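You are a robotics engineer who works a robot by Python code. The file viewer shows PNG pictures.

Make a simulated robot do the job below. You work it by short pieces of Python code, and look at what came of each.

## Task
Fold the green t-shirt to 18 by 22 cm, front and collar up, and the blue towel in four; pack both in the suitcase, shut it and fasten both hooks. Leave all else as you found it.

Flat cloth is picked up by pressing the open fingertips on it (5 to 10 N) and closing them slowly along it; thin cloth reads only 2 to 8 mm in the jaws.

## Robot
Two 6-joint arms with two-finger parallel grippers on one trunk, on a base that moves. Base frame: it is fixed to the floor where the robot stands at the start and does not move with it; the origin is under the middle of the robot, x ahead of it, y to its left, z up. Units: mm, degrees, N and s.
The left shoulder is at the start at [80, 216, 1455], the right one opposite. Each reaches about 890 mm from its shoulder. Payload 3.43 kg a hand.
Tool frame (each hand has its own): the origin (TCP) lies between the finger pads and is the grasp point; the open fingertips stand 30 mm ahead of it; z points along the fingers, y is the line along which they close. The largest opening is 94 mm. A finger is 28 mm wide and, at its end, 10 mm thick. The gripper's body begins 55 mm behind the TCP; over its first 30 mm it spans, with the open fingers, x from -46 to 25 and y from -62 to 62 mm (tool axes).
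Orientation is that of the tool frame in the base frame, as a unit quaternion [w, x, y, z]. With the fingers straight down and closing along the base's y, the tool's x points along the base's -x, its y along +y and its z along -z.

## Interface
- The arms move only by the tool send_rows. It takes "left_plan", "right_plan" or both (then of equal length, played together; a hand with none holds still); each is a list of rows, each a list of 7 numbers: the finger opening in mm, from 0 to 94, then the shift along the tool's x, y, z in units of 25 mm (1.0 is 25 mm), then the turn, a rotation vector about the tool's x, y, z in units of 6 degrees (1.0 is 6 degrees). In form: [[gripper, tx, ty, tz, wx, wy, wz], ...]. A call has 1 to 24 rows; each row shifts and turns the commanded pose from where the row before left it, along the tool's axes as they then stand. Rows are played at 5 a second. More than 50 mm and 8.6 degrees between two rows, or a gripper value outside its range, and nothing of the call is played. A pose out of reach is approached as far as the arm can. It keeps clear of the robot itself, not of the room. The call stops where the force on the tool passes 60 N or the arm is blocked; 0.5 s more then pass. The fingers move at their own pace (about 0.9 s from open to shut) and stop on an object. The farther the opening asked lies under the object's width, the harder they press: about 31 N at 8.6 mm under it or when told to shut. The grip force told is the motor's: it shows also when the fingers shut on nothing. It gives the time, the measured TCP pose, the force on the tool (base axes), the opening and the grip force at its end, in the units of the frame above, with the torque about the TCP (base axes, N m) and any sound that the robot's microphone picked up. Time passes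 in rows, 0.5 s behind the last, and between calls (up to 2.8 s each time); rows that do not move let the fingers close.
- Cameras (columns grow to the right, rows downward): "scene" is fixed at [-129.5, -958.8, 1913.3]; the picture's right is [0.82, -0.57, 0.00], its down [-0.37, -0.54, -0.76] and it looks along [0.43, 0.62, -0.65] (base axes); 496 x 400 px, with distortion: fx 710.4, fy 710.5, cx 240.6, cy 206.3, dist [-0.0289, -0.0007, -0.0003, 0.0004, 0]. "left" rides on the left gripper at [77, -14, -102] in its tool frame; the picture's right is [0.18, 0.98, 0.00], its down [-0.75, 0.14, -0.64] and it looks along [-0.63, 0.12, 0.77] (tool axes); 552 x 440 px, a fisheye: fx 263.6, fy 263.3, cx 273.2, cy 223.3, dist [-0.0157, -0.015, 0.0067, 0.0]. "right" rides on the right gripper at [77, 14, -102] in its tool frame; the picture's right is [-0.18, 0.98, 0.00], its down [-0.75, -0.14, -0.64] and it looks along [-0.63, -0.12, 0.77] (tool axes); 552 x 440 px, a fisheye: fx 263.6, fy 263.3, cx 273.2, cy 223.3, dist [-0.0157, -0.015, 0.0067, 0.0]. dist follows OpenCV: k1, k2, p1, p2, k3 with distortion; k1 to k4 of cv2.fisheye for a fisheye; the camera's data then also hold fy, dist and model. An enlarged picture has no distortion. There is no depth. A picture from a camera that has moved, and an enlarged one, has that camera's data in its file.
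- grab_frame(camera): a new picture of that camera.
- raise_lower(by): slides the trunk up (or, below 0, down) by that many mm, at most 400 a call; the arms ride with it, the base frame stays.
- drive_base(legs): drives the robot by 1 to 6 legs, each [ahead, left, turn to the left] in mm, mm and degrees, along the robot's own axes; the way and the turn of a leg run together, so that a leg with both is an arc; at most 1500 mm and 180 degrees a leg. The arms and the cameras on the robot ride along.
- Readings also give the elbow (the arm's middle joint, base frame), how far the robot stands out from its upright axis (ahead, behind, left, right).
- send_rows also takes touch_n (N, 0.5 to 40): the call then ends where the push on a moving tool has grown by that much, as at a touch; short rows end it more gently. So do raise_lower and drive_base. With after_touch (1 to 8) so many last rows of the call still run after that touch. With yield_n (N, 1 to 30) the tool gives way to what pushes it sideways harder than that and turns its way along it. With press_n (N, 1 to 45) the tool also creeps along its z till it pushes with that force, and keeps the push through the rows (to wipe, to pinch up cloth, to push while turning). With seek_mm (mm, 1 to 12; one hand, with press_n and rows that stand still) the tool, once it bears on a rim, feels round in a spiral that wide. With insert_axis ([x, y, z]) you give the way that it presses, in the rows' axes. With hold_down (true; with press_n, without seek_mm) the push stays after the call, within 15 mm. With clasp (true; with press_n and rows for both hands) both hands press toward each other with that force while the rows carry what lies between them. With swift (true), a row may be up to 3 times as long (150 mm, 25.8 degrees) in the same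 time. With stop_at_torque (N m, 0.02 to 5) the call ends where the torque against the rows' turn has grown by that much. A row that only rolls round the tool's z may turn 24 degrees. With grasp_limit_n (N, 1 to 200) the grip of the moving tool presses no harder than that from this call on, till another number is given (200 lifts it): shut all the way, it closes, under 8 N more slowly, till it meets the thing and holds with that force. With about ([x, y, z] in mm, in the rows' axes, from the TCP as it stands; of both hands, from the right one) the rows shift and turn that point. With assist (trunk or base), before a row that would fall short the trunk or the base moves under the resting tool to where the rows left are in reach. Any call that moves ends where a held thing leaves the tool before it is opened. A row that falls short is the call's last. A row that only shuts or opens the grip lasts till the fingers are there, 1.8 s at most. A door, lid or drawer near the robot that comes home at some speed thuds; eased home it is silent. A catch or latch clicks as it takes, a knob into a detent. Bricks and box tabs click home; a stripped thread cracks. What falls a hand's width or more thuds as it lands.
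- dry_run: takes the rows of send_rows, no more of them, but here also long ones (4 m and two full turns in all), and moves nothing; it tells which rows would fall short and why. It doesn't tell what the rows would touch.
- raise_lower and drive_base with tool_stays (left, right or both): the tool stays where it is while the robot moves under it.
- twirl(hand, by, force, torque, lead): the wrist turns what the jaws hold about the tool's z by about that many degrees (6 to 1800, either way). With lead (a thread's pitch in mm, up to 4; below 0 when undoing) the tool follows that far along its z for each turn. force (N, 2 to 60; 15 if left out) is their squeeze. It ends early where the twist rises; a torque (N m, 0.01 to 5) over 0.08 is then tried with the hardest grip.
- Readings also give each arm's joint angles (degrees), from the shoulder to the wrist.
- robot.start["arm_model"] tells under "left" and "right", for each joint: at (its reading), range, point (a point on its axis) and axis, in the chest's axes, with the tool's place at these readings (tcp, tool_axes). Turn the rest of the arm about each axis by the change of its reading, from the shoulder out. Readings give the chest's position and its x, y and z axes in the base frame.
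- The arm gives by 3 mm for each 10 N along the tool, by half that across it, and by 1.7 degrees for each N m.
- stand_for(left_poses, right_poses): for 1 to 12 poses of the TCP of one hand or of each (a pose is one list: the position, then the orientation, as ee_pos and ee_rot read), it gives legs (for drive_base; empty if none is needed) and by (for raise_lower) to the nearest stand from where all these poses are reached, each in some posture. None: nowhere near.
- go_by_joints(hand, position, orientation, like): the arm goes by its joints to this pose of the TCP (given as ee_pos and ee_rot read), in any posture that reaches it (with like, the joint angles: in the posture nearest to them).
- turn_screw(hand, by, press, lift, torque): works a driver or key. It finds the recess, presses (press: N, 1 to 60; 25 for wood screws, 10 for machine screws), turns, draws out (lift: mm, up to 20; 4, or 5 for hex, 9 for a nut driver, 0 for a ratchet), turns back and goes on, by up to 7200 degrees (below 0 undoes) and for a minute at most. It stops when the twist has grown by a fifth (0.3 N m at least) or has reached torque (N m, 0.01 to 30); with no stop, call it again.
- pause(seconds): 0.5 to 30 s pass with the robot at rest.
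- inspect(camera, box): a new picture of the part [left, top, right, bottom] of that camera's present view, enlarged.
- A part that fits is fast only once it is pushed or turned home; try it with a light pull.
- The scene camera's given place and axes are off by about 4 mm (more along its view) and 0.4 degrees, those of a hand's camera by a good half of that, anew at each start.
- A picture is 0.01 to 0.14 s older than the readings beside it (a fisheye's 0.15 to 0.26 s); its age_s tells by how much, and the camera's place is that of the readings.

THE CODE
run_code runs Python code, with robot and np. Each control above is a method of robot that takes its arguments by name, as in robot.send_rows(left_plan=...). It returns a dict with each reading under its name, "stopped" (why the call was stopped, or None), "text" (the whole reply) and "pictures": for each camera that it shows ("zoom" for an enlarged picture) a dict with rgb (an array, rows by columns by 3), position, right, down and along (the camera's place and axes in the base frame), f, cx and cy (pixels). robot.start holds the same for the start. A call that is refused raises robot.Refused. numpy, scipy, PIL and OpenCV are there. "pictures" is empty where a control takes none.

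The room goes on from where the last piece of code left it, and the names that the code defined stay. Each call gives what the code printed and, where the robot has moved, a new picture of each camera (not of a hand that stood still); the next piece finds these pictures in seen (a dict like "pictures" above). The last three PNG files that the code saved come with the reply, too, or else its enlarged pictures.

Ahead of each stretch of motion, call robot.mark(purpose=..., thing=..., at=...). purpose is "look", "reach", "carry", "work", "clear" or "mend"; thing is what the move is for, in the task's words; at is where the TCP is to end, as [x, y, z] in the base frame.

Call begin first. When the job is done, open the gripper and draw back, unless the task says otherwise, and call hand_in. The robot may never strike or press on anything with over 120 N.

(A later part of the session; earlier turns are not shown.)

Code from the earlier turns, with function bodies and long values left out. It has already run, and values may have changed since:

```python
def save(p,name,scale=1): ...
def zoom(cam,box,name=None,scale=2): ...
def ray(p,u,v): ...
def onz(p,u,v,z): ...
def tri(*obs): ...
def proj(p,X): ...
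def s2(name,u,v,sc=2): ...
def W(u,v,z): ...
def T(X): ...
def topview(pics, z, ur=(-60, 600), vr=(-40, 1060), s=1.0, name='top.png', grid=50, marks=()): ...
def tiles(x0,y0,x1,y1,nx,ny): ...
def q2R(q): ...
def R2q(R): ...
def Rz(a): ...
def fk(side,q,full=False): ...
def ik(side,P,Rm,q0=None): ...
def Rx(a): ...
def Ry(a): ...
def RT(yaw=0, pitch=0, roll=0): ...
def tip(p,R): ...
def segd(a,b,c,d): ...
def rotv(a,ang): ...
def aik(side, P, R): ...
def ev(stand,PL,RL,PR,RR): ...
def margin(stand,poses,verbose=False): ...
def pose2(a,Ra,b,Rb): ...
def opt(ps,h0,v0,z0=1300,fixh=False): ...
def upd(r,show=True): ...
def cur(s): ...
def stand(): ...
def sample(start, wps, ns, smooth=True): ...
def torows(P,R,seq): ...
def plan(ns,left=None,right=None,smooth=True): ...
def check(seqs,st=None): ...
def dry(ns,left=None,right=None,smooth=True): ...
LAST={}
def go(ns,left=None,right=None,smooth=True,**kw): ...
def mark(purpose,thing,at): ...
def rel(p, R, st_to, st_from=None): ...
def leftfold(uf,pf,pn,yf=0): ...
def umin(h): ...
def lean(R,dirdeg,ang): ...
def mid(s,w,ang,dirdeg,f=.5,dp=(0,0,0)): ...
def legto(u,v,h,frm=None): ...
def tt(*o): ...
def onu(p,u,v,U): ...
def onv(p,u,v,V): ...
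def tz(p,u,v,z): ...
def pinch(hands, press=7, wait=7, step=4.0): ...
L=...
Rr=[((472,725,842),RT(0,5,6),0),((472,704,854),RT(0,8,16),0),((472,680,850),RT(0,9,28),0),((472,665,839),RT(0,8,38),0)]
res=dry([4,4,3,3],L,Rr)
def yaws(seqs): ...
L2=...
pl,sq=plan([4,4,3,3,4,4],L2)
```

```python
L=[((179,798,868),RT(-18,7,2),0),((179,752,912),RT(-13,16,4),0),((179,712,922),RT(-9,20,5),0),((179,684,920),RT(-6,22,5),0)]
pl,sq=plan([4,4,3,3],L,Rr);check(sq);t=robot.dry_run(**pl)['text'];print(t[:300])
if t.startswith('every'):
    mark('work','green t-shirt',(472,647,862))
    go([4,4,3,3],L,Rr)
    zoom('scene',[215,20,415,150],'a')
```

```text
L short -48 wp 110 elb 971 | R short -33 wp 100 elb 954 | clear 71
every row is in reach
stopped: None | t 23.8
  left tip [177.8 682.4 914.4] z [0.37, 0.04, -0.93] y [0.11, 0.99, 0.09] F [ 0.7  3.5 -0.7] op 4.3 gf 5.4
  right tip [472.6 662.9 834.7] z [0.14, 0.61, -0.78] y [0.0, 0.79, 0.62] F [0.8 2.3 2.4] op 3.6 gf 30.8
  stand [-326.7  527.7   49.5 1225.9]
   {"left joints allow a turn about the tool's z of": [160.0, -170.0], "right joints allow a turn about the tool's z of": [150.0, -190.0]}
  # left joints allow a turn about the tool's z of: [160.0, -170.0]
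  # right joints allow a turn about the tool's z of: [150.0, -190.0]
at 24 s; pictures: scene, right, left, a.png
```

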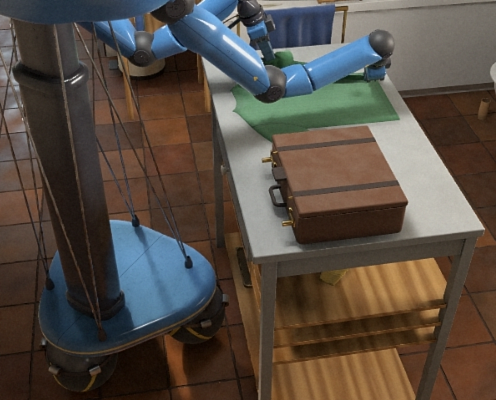

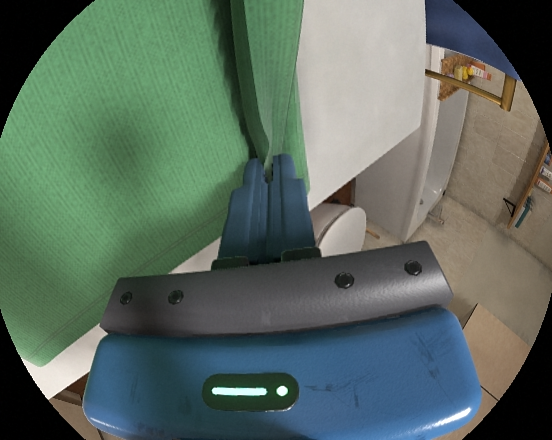

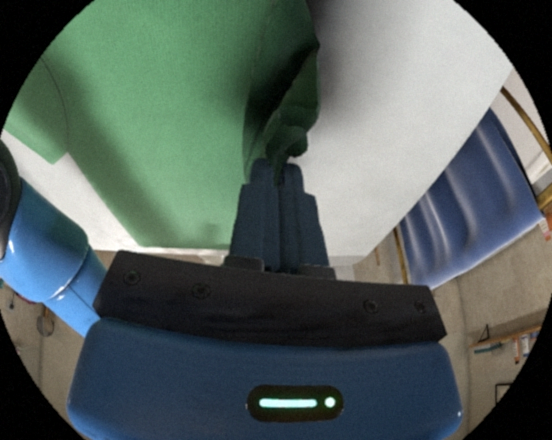

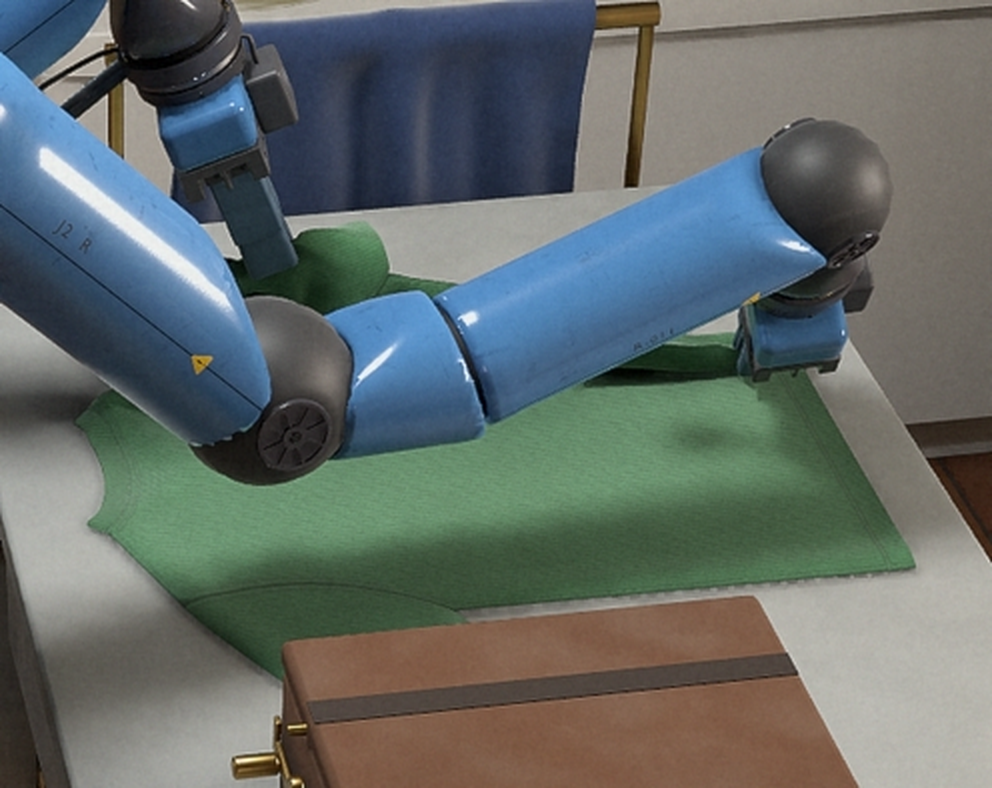

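```python
topview([seen['right']],828,ur=(230,560),vr=(500,830),s=3,name='top2.png',grid=25)
topview([seen['left']],828,ur=(0,330),vr=(500,830),s=3,name='top.png',grid=25)
zoom('right',[170,0,380,230],'a');
```

```text
at 27 s; pictures: top2.png, top.png, a.png
```

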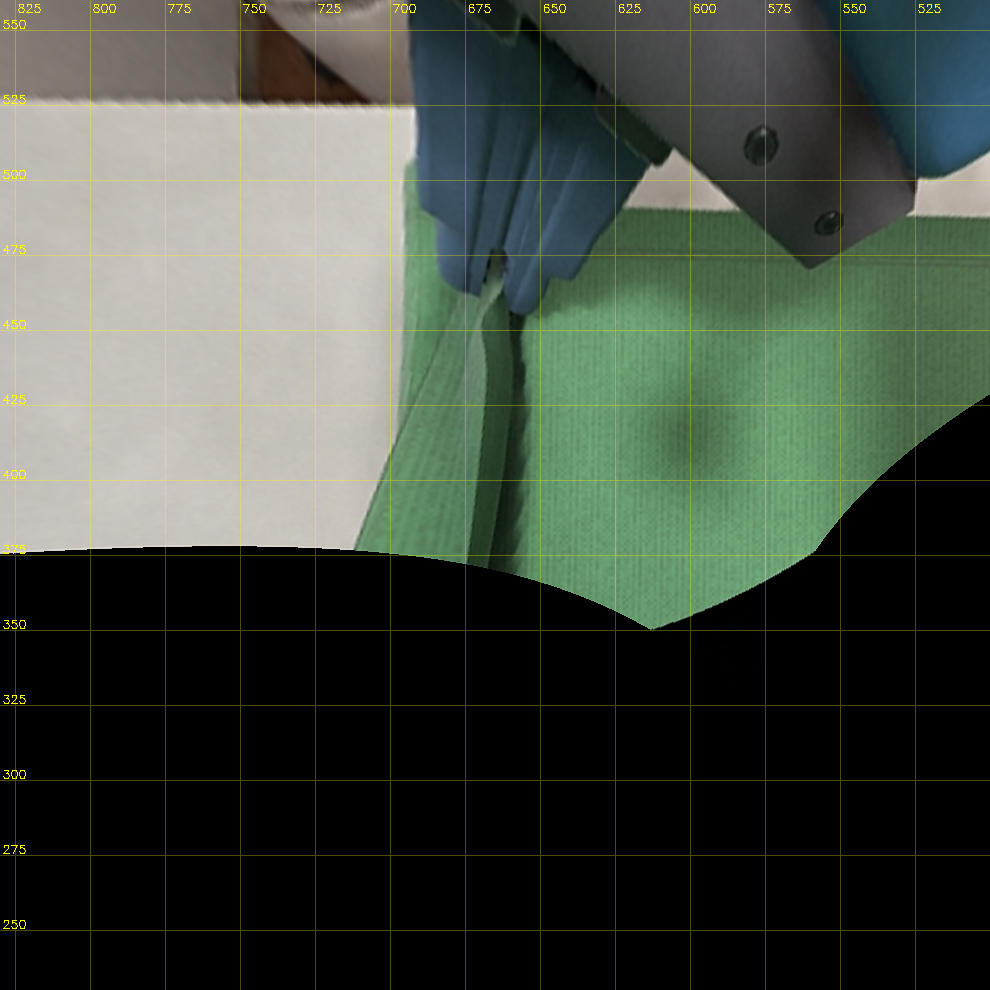

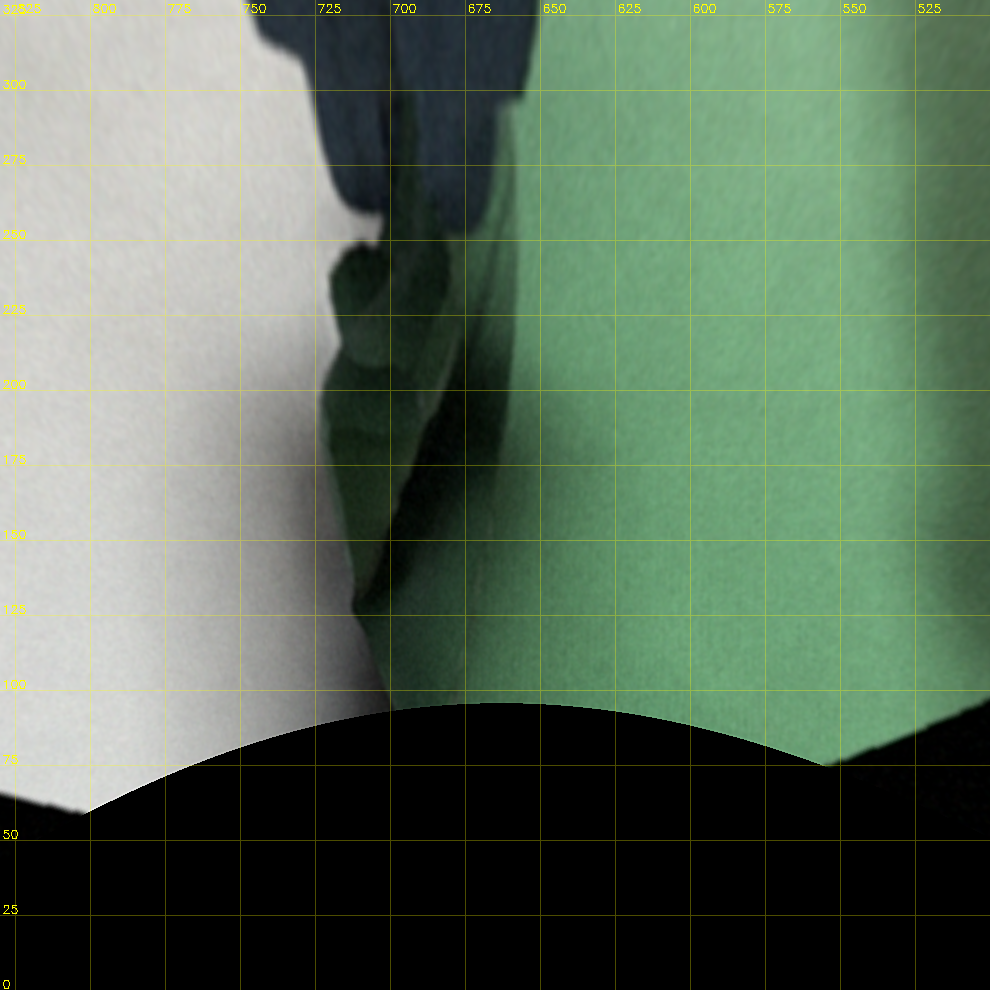

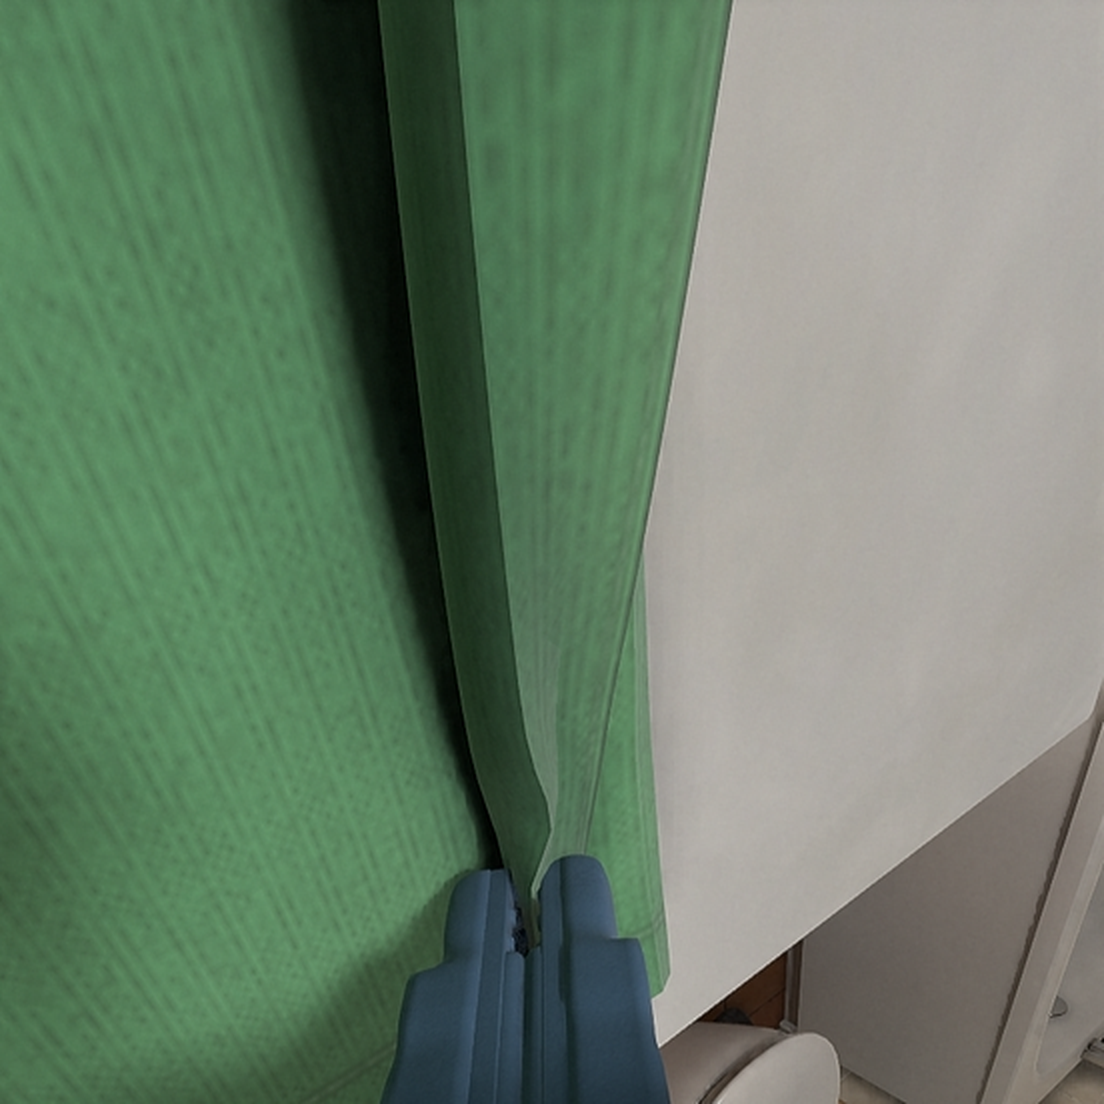

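```python
for ro in (-5,-10,-15,-20,-25):
    L=[((179,645,900),RT(0,20,(5+ro)/2),0),((179,615,870),RT(5,15,ro),0),((179,598,838),RT(10,10,ro),0)]
    pl,sq=plan([3,3,3],L);check(sq);t=robot.dry_run(**pl)['text'];print(ro,t[:140])
    if t.startswith('every'): break
```

```text
L short -74 wp 106 elb 971 | R short -90 wp 92 elb 954 | clear -4
-5 left hand would fall short: row 3, 4, 5, 6, 7, 8, 9 (row 3: the arm would meet the robot's body; short by 13.0 mm and 3.0 degrees; no clear 
L short -77 wp 106 elb 970 | R short -90 wp 92 elb 954 | clear 4
-10 left hand would fall short: row 5, 7, 8, 9 (row 5: the arm would meet the robot's body; short by 13.0 mm and 3.0 degrees; no clear posture r
L short -79 wp 106 elb 970 | R short -90 wp 92 elb 954 | clear 13
-15 every row is in reach
at 28 s; pictures: scene
```

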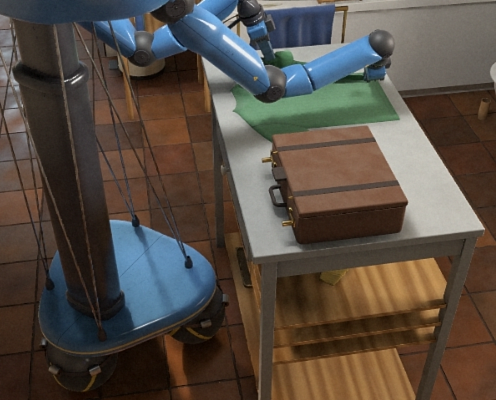

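```python
ro=-18
L=[((179,645,900),RT(0,20,(5+ro)/2),0),((179,615,870),RT(5,15,ro),0),((179,598,840),RT(10,10,ro),0)]
mark('work','green t-shirt',(175,607,868))
go([3,3,3],L)
zoom('scene',[215,20,415,150],'a')
lp=robot.grab_frame(camera='right')['pictures']['right']
topview([lp],828,ur=(230,560),vr=(500,830),s=3,name='top2.png',grid=25)
topview([LAST['left']],828,ur=(0,330),vr=(500,830),s=3,name='top.png',grid=25);
```

```text
stopped: None | t 30.6
  left tip [179.3 598.  840.1] z [0.17, -0.28, -0.95] y [-0.18, 0.94, -0.3] F [0.1 2.6 0. ] op 4.3 gf 5.3
  right tip [472.7 663.4 834.5] z [0.14, 0.61, -0.78] y [0.0, 0.79, 0.61] F [0.9 2.3 2.4] op 3.6 gf 31.0
  stand [-326.7  527.7   49.5 1225.9]
   {"left joints allow a turn about the tool's z of": [190.0, -150.0]}
  # left joints allow a turn about the tool's z of: [190.0, -150.0]
Traceback (most recent call last):
  File "code28", line 9, in <module>
    topview([LAST['left']],828,ur=(0,330),vr=(500,830),s=3,name='top.png',grid=25);
             ~~~~^^^^^^^^
KeyError: 'left'
at 31 s; pictures: scene, left, a.png, top2.png
```

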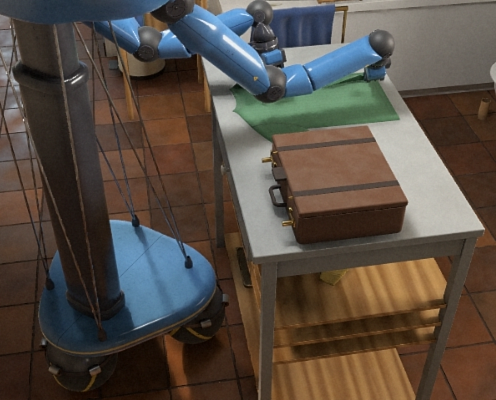

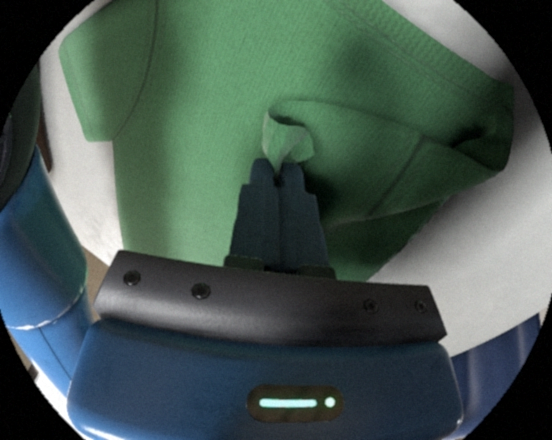

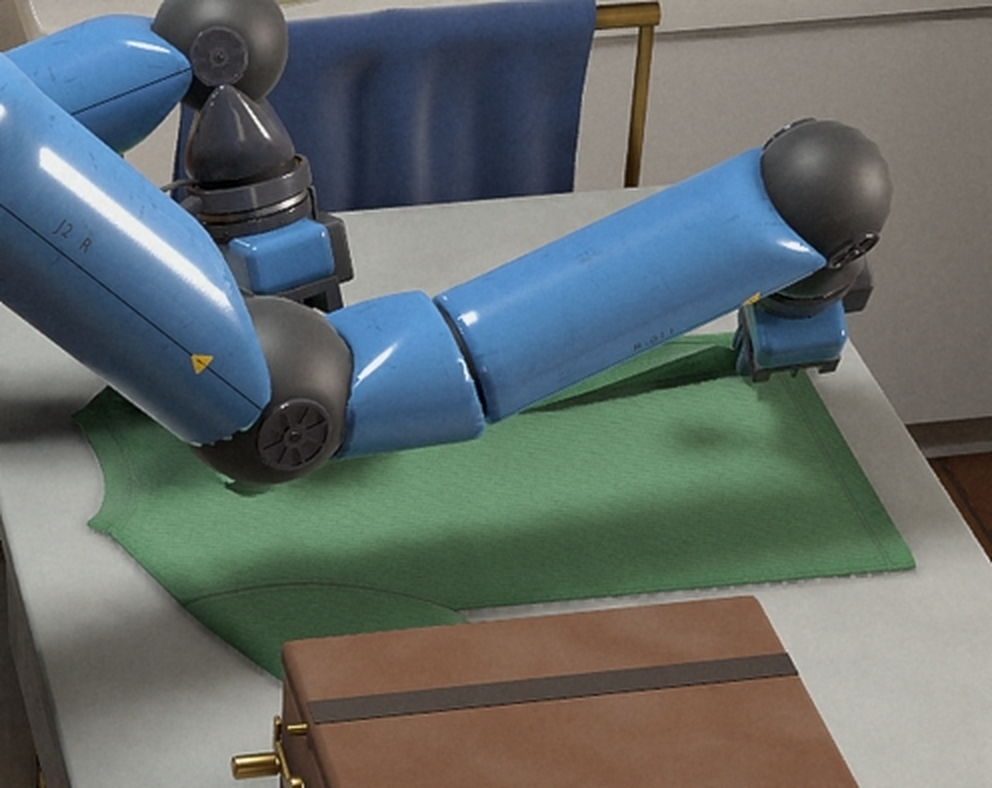

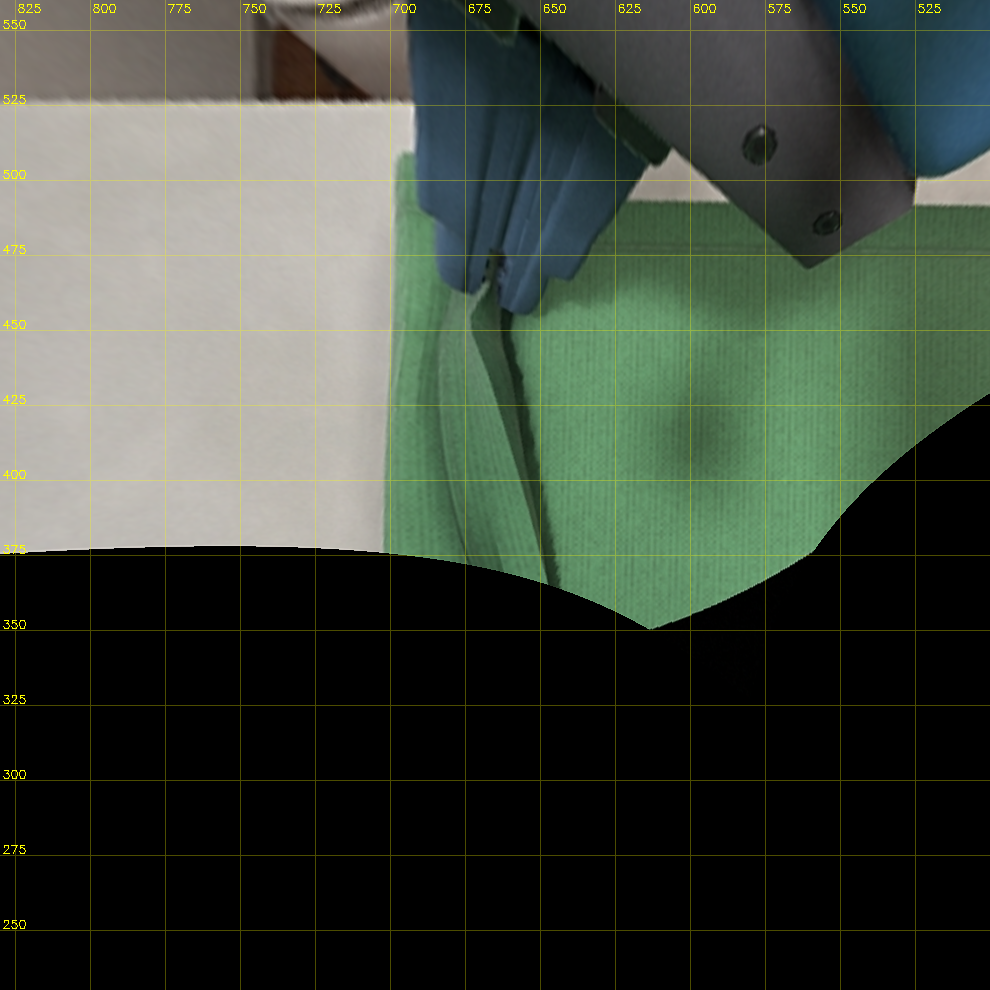

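```python
def grab(c): return robot.grab_frame(camera=c)['pictures'][c]
lp=grab('left')
topview([lp],828,ur=(0,330),vr=(450,780),s=3,name='top.png',grid=25);
zoom('left',[240,20,540,300],'a');
```

```text
at 31 s; pictures: top.png, a.png
```

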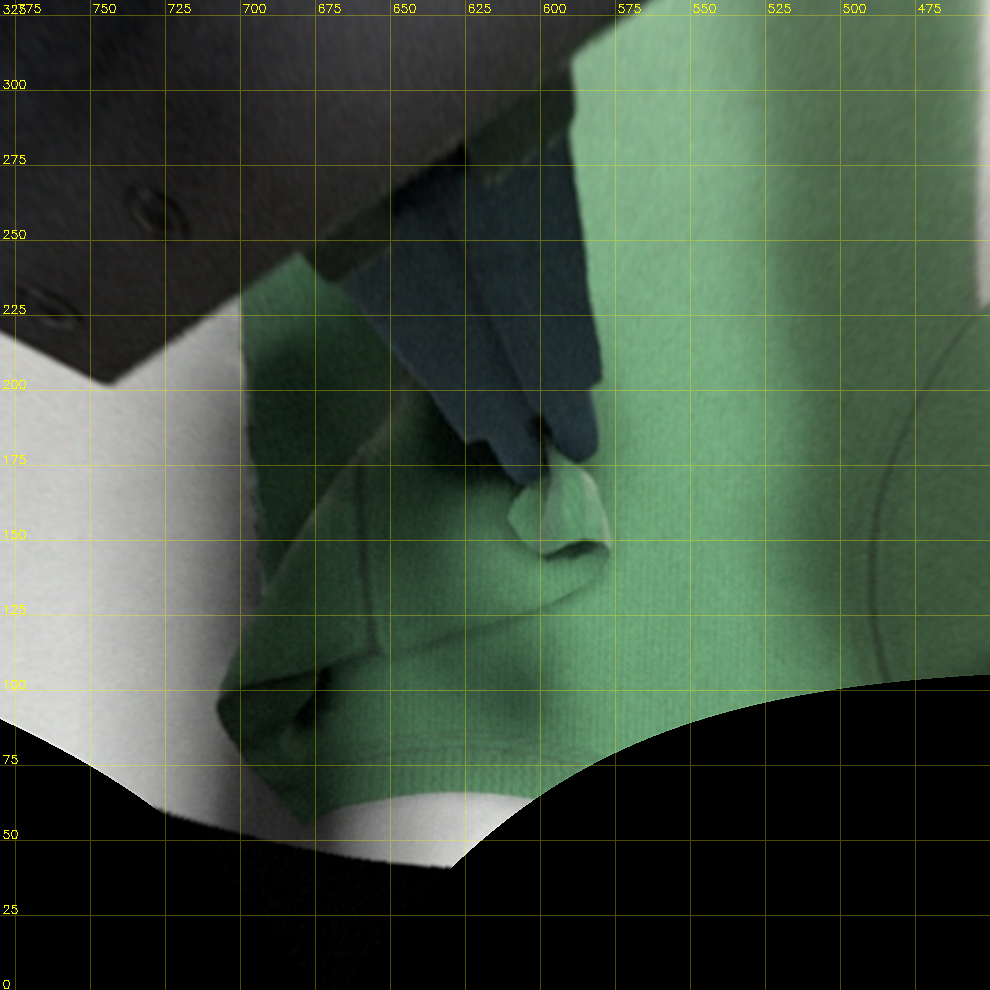

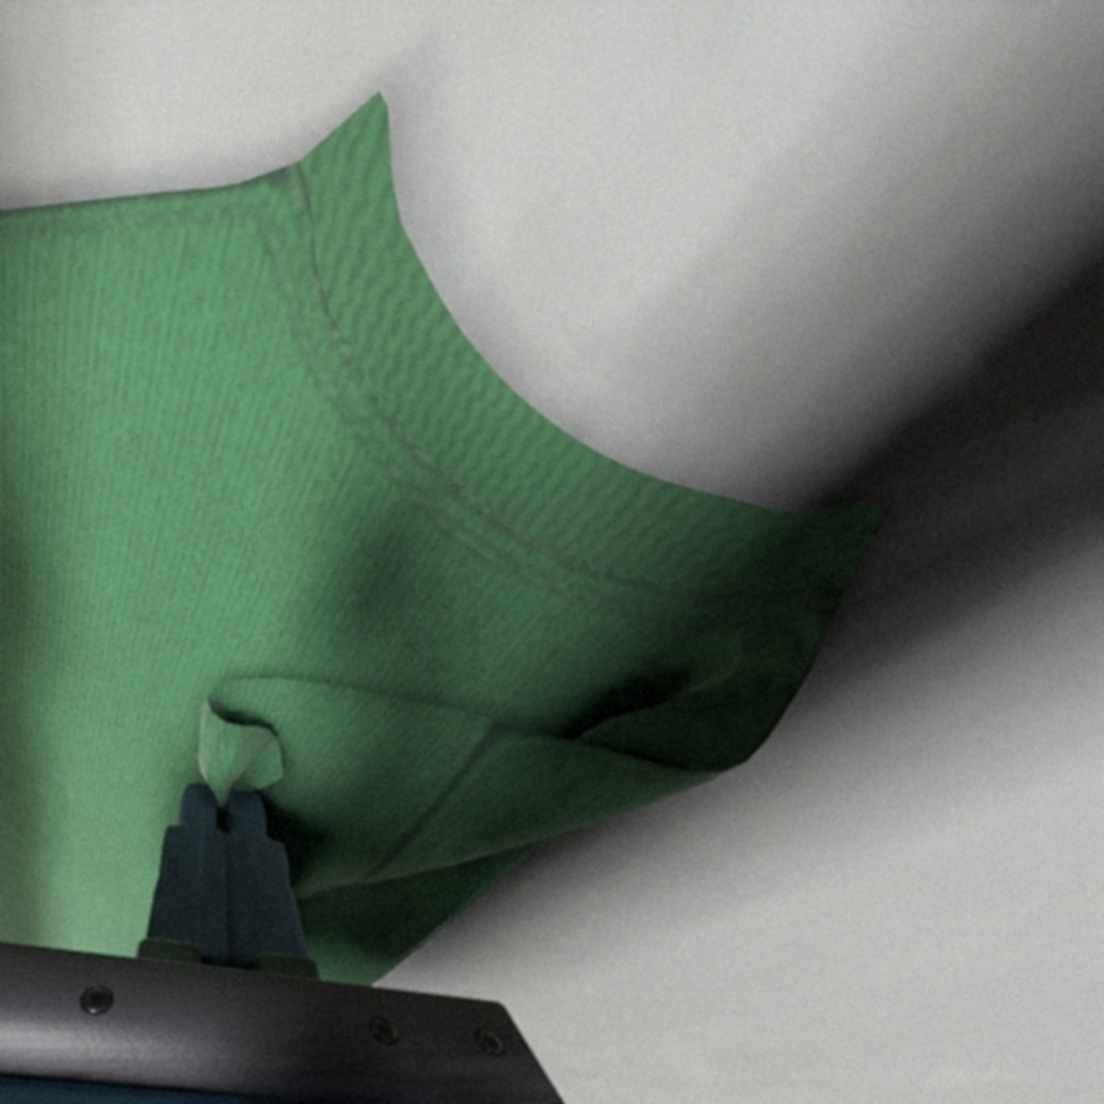

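```python
Pl,Rl=cur('left');Pr,Rr_=cur('right')
L=[((179,597,843),Rl,14),((179,594,850),Rl,28),((185,612,885),RT(5,15,-14),34),((200,655,925),RT(0,24,-8),36)]
Rr=[((472,666,839),Rr_,14),((472,664,845),Rr_,26),((471,630,862),RT(0,8,36),30),((455,560,915),RT(0,18,22),36)]
ns=[2,2,3,4]
pl,sq=plan(ns,L,Rr);check(sq);t=robot.dry_run(**pl)['text'];print(t[:300])
if t.startswith('every'):
    mark('clear','green t-shirt',(445,550,942))
    go(ns,L,Rr)
    zoom('scene',[215,20,415,150],'a')
    topview([grab('right')],828,ur=(130,560),vr=(400,830),s=2.2,name='top2.png',grid=25)
    topview([grab('left')],828,ur=(0,430),vr=(350,780),s=2.2,name='top.png',grid=25);
```

```text
L short -79 wp 103 elb 979 | R short -91 wp 109 elb 943 | clear 14
every row is in reach
stopped: None | t 34.0
  left tip [200.4 654.4 926. ] z [0.41, -0.13, -0.9] y [0.0, 0.99, -0.14] F [-0.9  1.2 -2.5] op 35.0 gf 0.1
  right tip [455.  560.3 914.6] z [0.31, 0.36, -0.88] y [-0.0, 0.93, 0.38] F [-0.7  2.1  2.5] op 34.8 gf 0.1
  stand [-326.7  527.7   49.5 1225.9]
   {"left joints allow a turn about the tool's z of": [180.0, -160.0], "right joints allow a turn about the tool's z of": [150.0, -190.0]}
  # left joints allow a turn about the tool's z of: [180.0, -160.0]
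  # right joints allow a turn about the tool's z of: [150.0, -190.0]
at 34 s; pictures: scene, right, left, a.png, top2.png, top.png
```

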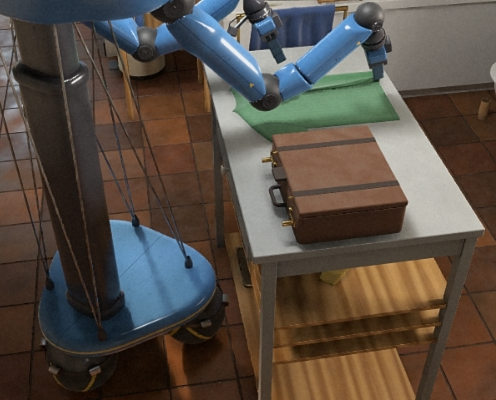

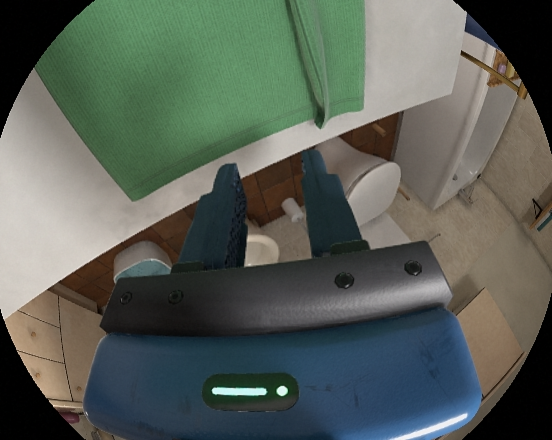

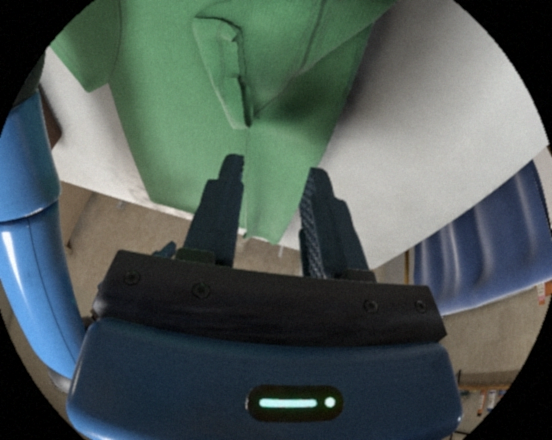

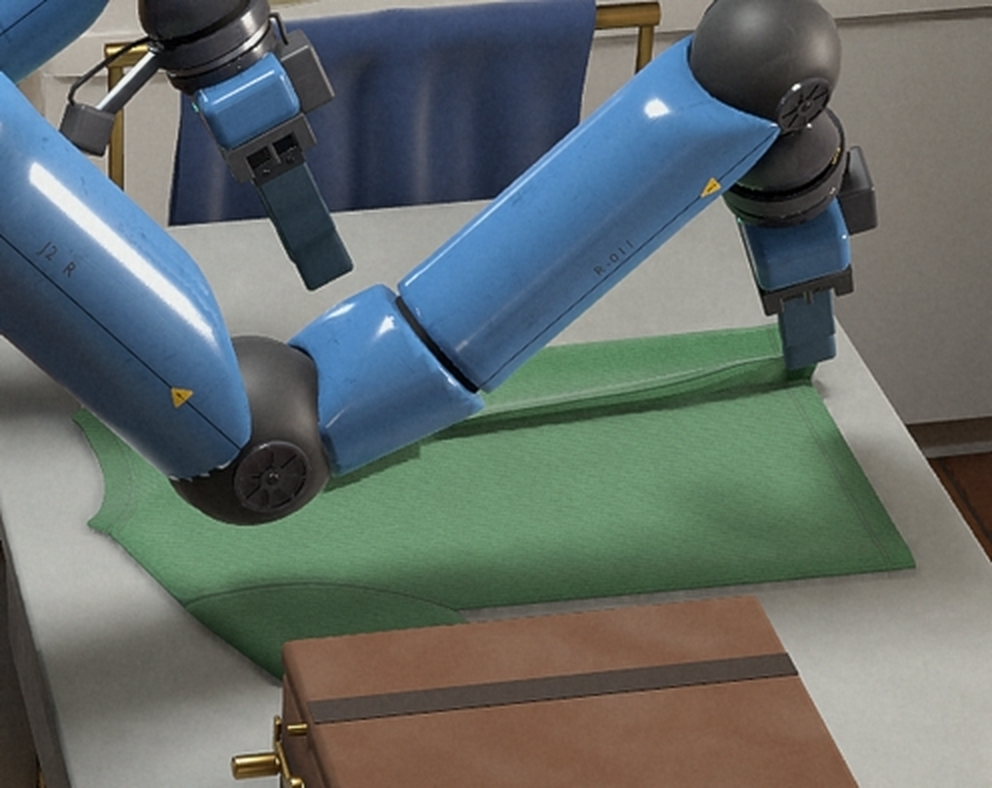

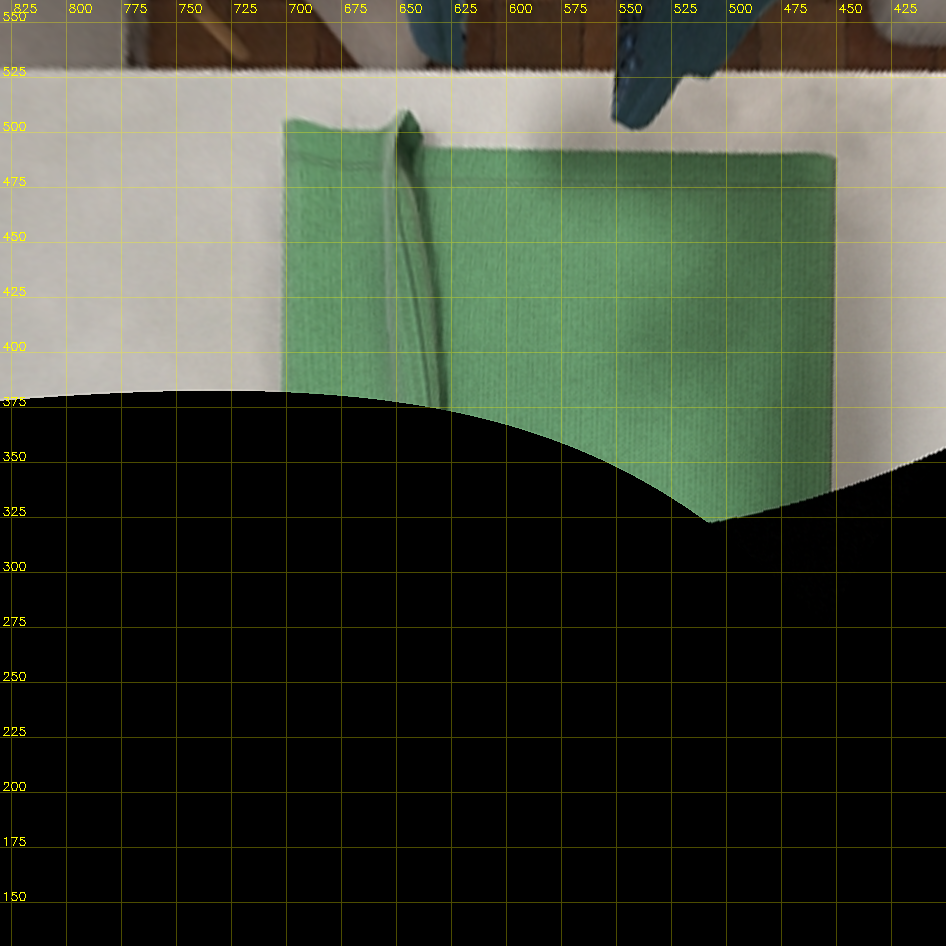

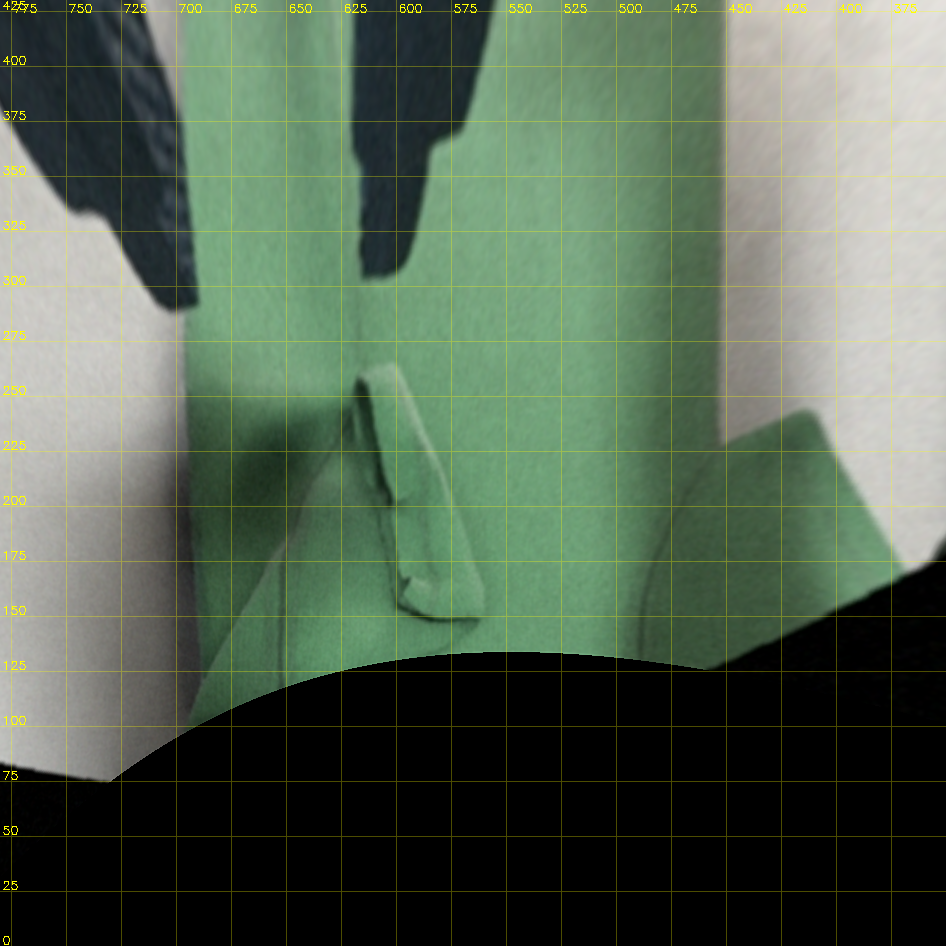

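```python
SB=(-326,690,-49.5,1225)
def arcpath(a,b,n=9):
    leg=legto(*b[:3],frm=a);out=[];p=np.array([a[0],a[1],0.]);N=200
    for i in range(N+1):
        if i%(N//(n-1))==0: out.append((p[0],p[1],a[2]+leg[2]*i/N))
        p=p+Rz(a[2]+leg[2]*(i+.5)/N)@np.array([leg[0],leg[1],0])/N
    return out
def mar2(st,PL,RL,PR,RR):
    o,cl=ev(st,PL,RL,PR,RR);t=[cl-10]
    for s,k in o.items():
        y=k['yaw']*(1 if s=='right' else -1)
        t+=[-k['short']-8,(113-k['wp'])*4,(54-y)*8,(y+100)*8,np.linalg.norm(k['w']-k['sh'])-290]
        E=k['E']
        if E[0]>-70: t.append(E[2]-65-(930 if E[1]<370 and E[0]>20 else 830)-15)
    return min(t)
AP=arcpath(stand(),SB);print(np.round(AP))
res=[]
for z in (1226,1270,1310,1350):
    best=max((min(mar2(a+(z,),tip((u,609+d,zz),RT(0,p)),RT(0,p),tip((u,609-d,zz),RT(0,p)),RT(0,p)) for a in AP[::2]),u,d,zz,p) for u in (260,300,340,380) for d in (95,115) for zz in (900,940,980) for p in (25,35,45))
    print(z,np.round(best))
```

```text
[[-327.  528.   50.]
 [-342.  544.   37.]
 [-354.  564.   25.]
 [-361.  586.   12.]
 [-364.  609.    0.]
 [-361.  632.  -12.]
 [-354.  654.  -25.]
 [-342.  673.  -37.]
 [-326.  690.  -50.]]
1226 [ 32. 340. 115. 900.  45.]
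1270 [ 32. 340. 115. 940.  45.]
1310 [ 32. 340. 115. 980.  45.]
1350 [ 32. 300. 115. 980.  35.]
at 34 s; pictures: none, as the robot has not moved
```

```python
BOX={'table':((0,0,770),(536,909,822)),'case':((68,5,820),(342,302,928)),'rail':((118,925,690),(480,968,942))}
def envclear(st,PL,RL,PR,RR,boxes=None,ncap=5):
    o,cl=ev(st,PL,RL,PR,RR);best=(999,)
    t=np.linspace(0,1,10)[:,None]
    for s,k in o.items():
        for ci,(a,b,r) in enumerate(k['caps'][:ncap]):
            X=a+(b-a)*t
            for n,(lo,hi) in (boxes or BOX).items():
                d=np.linalg.norm(X-np.clip(X,lo,hi),axis=1).min()-r
                if d<best[0]: best=(round(d),s,ci,n)
    return best
def check(seqs,st=None):
    st=st or stand();n=len(next(iter(seqs.values())));res=[];env=(999,)
    for i in range(n):
        a=seqs['left'][i] if 'left' in seqs else cur('left');b=seqs['right'][i] if 'right' in seqs else cur('right')
        o,cl=ev(st,a[0],a[1],b[0],b[1])
        e=envclear(st,a[0],a[1],b[0],b[1])
        if e[0]<env[0]: env=e+(i+1,)
        res.append([o['left']['short'],o['left']['wp'],o['left']['E'][2],o['right']['short'],o['right']['wp'],o['right']['E'][2],cl])
    res=np.array(res);print('L short %.0f wp %.0f elb %.0f | R short %.0f wp %.0f elb %.0f | clear %.0f'%(res[:,0].max(),res[:,1].max(),res[:,2].min(),res[:,3].max(),res[:,4].max(),res[:,5].min(),res[:,6].min()),'env',env)
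    return res
for u,zz,p in((340,900,45),(360,900,40),(370,900,40),(360,900,35),(380,900,45),(370,880,35)):
    ps=(tip((u,609+115,zz),RT(0,p)),RT(0,p),tip((u,609-115,zz),RT(0,p)),RT(0,p))
    print(u,zz,p,[round(mar2(a+(1226,),*ps)) for a in AP],min(envclear(a+(1226,),*ps) for a in AP))
```

```text
340 900 45 [33, 68, 68, 68, 68, 68, 68, 68, 32] (20, 'left', 0, 'table')
360 900 40 [-39, -30, -16, 2, 68, 2, -16, -30, -39] (-5, 'left', 0, 'table')
370 900 40 [-37, -27, -12, 7, 30, 7, -12, -27, -37] (-7, 'left', 0, 'table')
360 900 35 [-33, -22, -7, 13, 37, 13, -7, -22, -34] (-7, 'left', 0, 'table')
380 900 45 [-40, -31, -17, 1, 68, 1, -17, -31, -40] (-2, 'left', 0, 'table')
370 880 35 [-35, -24, -8, 12, 37, 12, -8, -24, -35] (-7, 'left', 0, 'table')
at 34 s; pictures: none, as the robot has not moved
```

```python
mark('reach','green t-shirt',(330,724,980))
upd(robot.raise_lower(by=60))
L=[((345,724,955),RT(0,42),36)];Rr=[((345,494,955),RT(0,42),38)]
pl,sq=plan([6],L,Rr);check(sq);t=robot.dry_run(**pl)['text'];print(t[:300])
ps=(sq['left'][-1][0],sq['left'][-1][1],sq['right'][-1][0],sq['right'][-1][1])
print([round(mar2(a+(stand()[3],),*ps)) for a in AP],min(envclear(a+(stand()[3],),*ps) for a in AP))
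if t.startswith('every'):
    go([6],L,Rr)
    upd(robot.drive_base(legs=[legto(-328,692,-49.5)],tool_stays='both'))
```

```text
stopped: None | t 35.3
  left tip [200.2 654.6 984.8] z [0.41, -0.13, -0.9] y [0.0, 0.99, -0.14] F [0.5 2.4 0.2] op 35.0 gf 0.0
  right tip [454.7 560.1 973.5] z [0.31, 0.36, -0.88] y [-0.0, 0.93, 0.38] F [-0.5  1.   1.7] op 34.8 gf 0.0
  stand [-326.7  527.7   49.5 1285.5]
L short -38 wp 96 elb 1043 | R short -211 wp 109 elb 926 | clear 71 env (51, 'right', 0, 'table', 5)
every row is in reach
[16, 23, 35, 68, 68, 68, 35, 23, 15] (55, 'left', 0, 'table')
stopped: None | t 37.1
  left tip [344.6 723.7 955.9] z [0.67, -0.0, -0.74] y [-0.0, 1.0, -0.0] F [-0.2  2.1  0.3] op 35.0 gf 0.2
  right tip [344.8 494.5 956. ] z [0.67, -0.0, -0.74] y [-0.0, 1.0, -0.0] F [-1.5  1.5  0.4] op 37.9 gf 0.0
  stand [-326.7  527.7   49.5 1285.5]
   {"left joints allow a turn about the tool's z of": [170.0, -170.0], "right joints allow a turn about the tool's z of": [160.0, -170.0]}
  # left joints allow a turn about the tool's z of: [170.0, -170.0]
  # right joints allow a turn about the tool's z of: [160.0, -170.0]
stopped: None | t 51.3
  left tip [342.1 738.3 955.7] z [0.67, 0.01, -0.74] y [-0.02, 1.0, 0.0] F [ 0.5 -2.4  0.4] op 35.0 gf 0.1
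  right tip [346.9 509.8 956.1] z [0.67, 0.01, -0.74] y [-0.02, 1.0, 0.0] F [ 1.3 -0.7  1.3] op 37.9 gf 0.0
  stand [-329.4  685.8  -48.4 1285.5]
   {'cut short': 'leg 1'}
  # cut short: leg 1
at 51 s; pictures: scene, right, left
```

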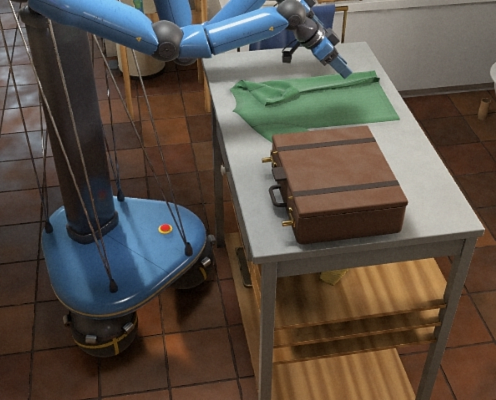

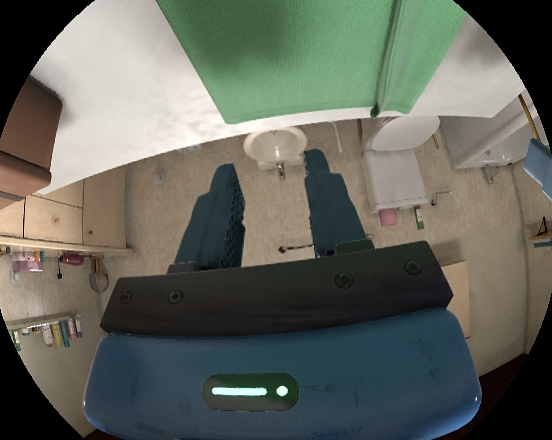

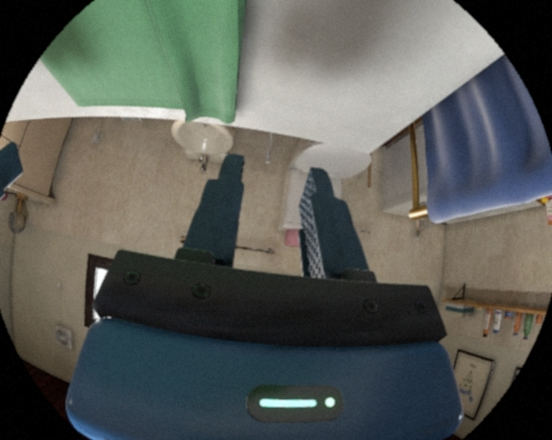

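```python
zoom('scene',[215,20,415,150],'a')
L=[((425,610,960),RT(0,24),36),((460,478,955),RT(0,8),36)];Rr=[((250,445,960),RT(8,27),38),((182,412,955),RT(15,12),38)]
pl,sq=plan([5,5],L,Rr);check(sq);t=robot.dry_run(**pl)['text'];print(t[:300])
if t.startswith('every'):
    mark('reach','green t-shirt',(178,412,925))
    go([5,5],L,Rr)
    upd(robot.raise_lower(by=-60))
    topview([grab('right')],823,ur=(30,330),vr=(300,600),s=3,name='top.png',grid=25)
    topview([grab('left')],823,ur=(260,560),vr=(420,720),s=3,name='top2.png',grid=25);
```

```text
L short -61 wp 110 elb 933 | R short -53 wp 109 elb 1056 | clear 74 env (52, 'left', 0, 'table', 1)
every row is in reach
stopped: None | t 54.4
  left tip [460.9 477.6 954.4] z [0.14, -0.0, -0.99] y [-0.0, 1.0, -0.0] F [ 1.6 -0.5 -1.1] op 35.0 gf 0.1
  right tip [182.1 411.8 954.9] z [0.2, 0.06, -0.98] y [-0.26, 0.97, 0.0] F [ 1.4  0.5 -0.1] op 37.9 gf 0.0
  stand [-329.4  685.8  -48.5 1285.5]
   {"left joints allow a turn about the tool's z of": [200.0, -140.0], "right joints allow a turn about the tool's z of": [190.0, -150.0]}
  # left joints allow a turn about the tool's z of: [200.0, -140.0]
  # right joints allow a turn about the tool's z of: [190.0, -150.0]
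stopped: None | t 55.7
  left tip [460.6 477.  895.5] z [0.14, -0.0, -0.99] y [-0.0, 1.0, -0.0] F [ 0.9 -1.7 -3.4] op 35.0 gf 0.0
  right tip [181.7 411.8 896.2] z [0.2, 0.06, -0.98] y [-0.26, 0.97, 0.0] F [0.6 1.1 1.9] op 37.9 gf 0.0
  stand [-329.3  685.8  -48.4 1224.9]
at 56 s; pictures: scene, right, left, a.png, top.png, top2.png
```

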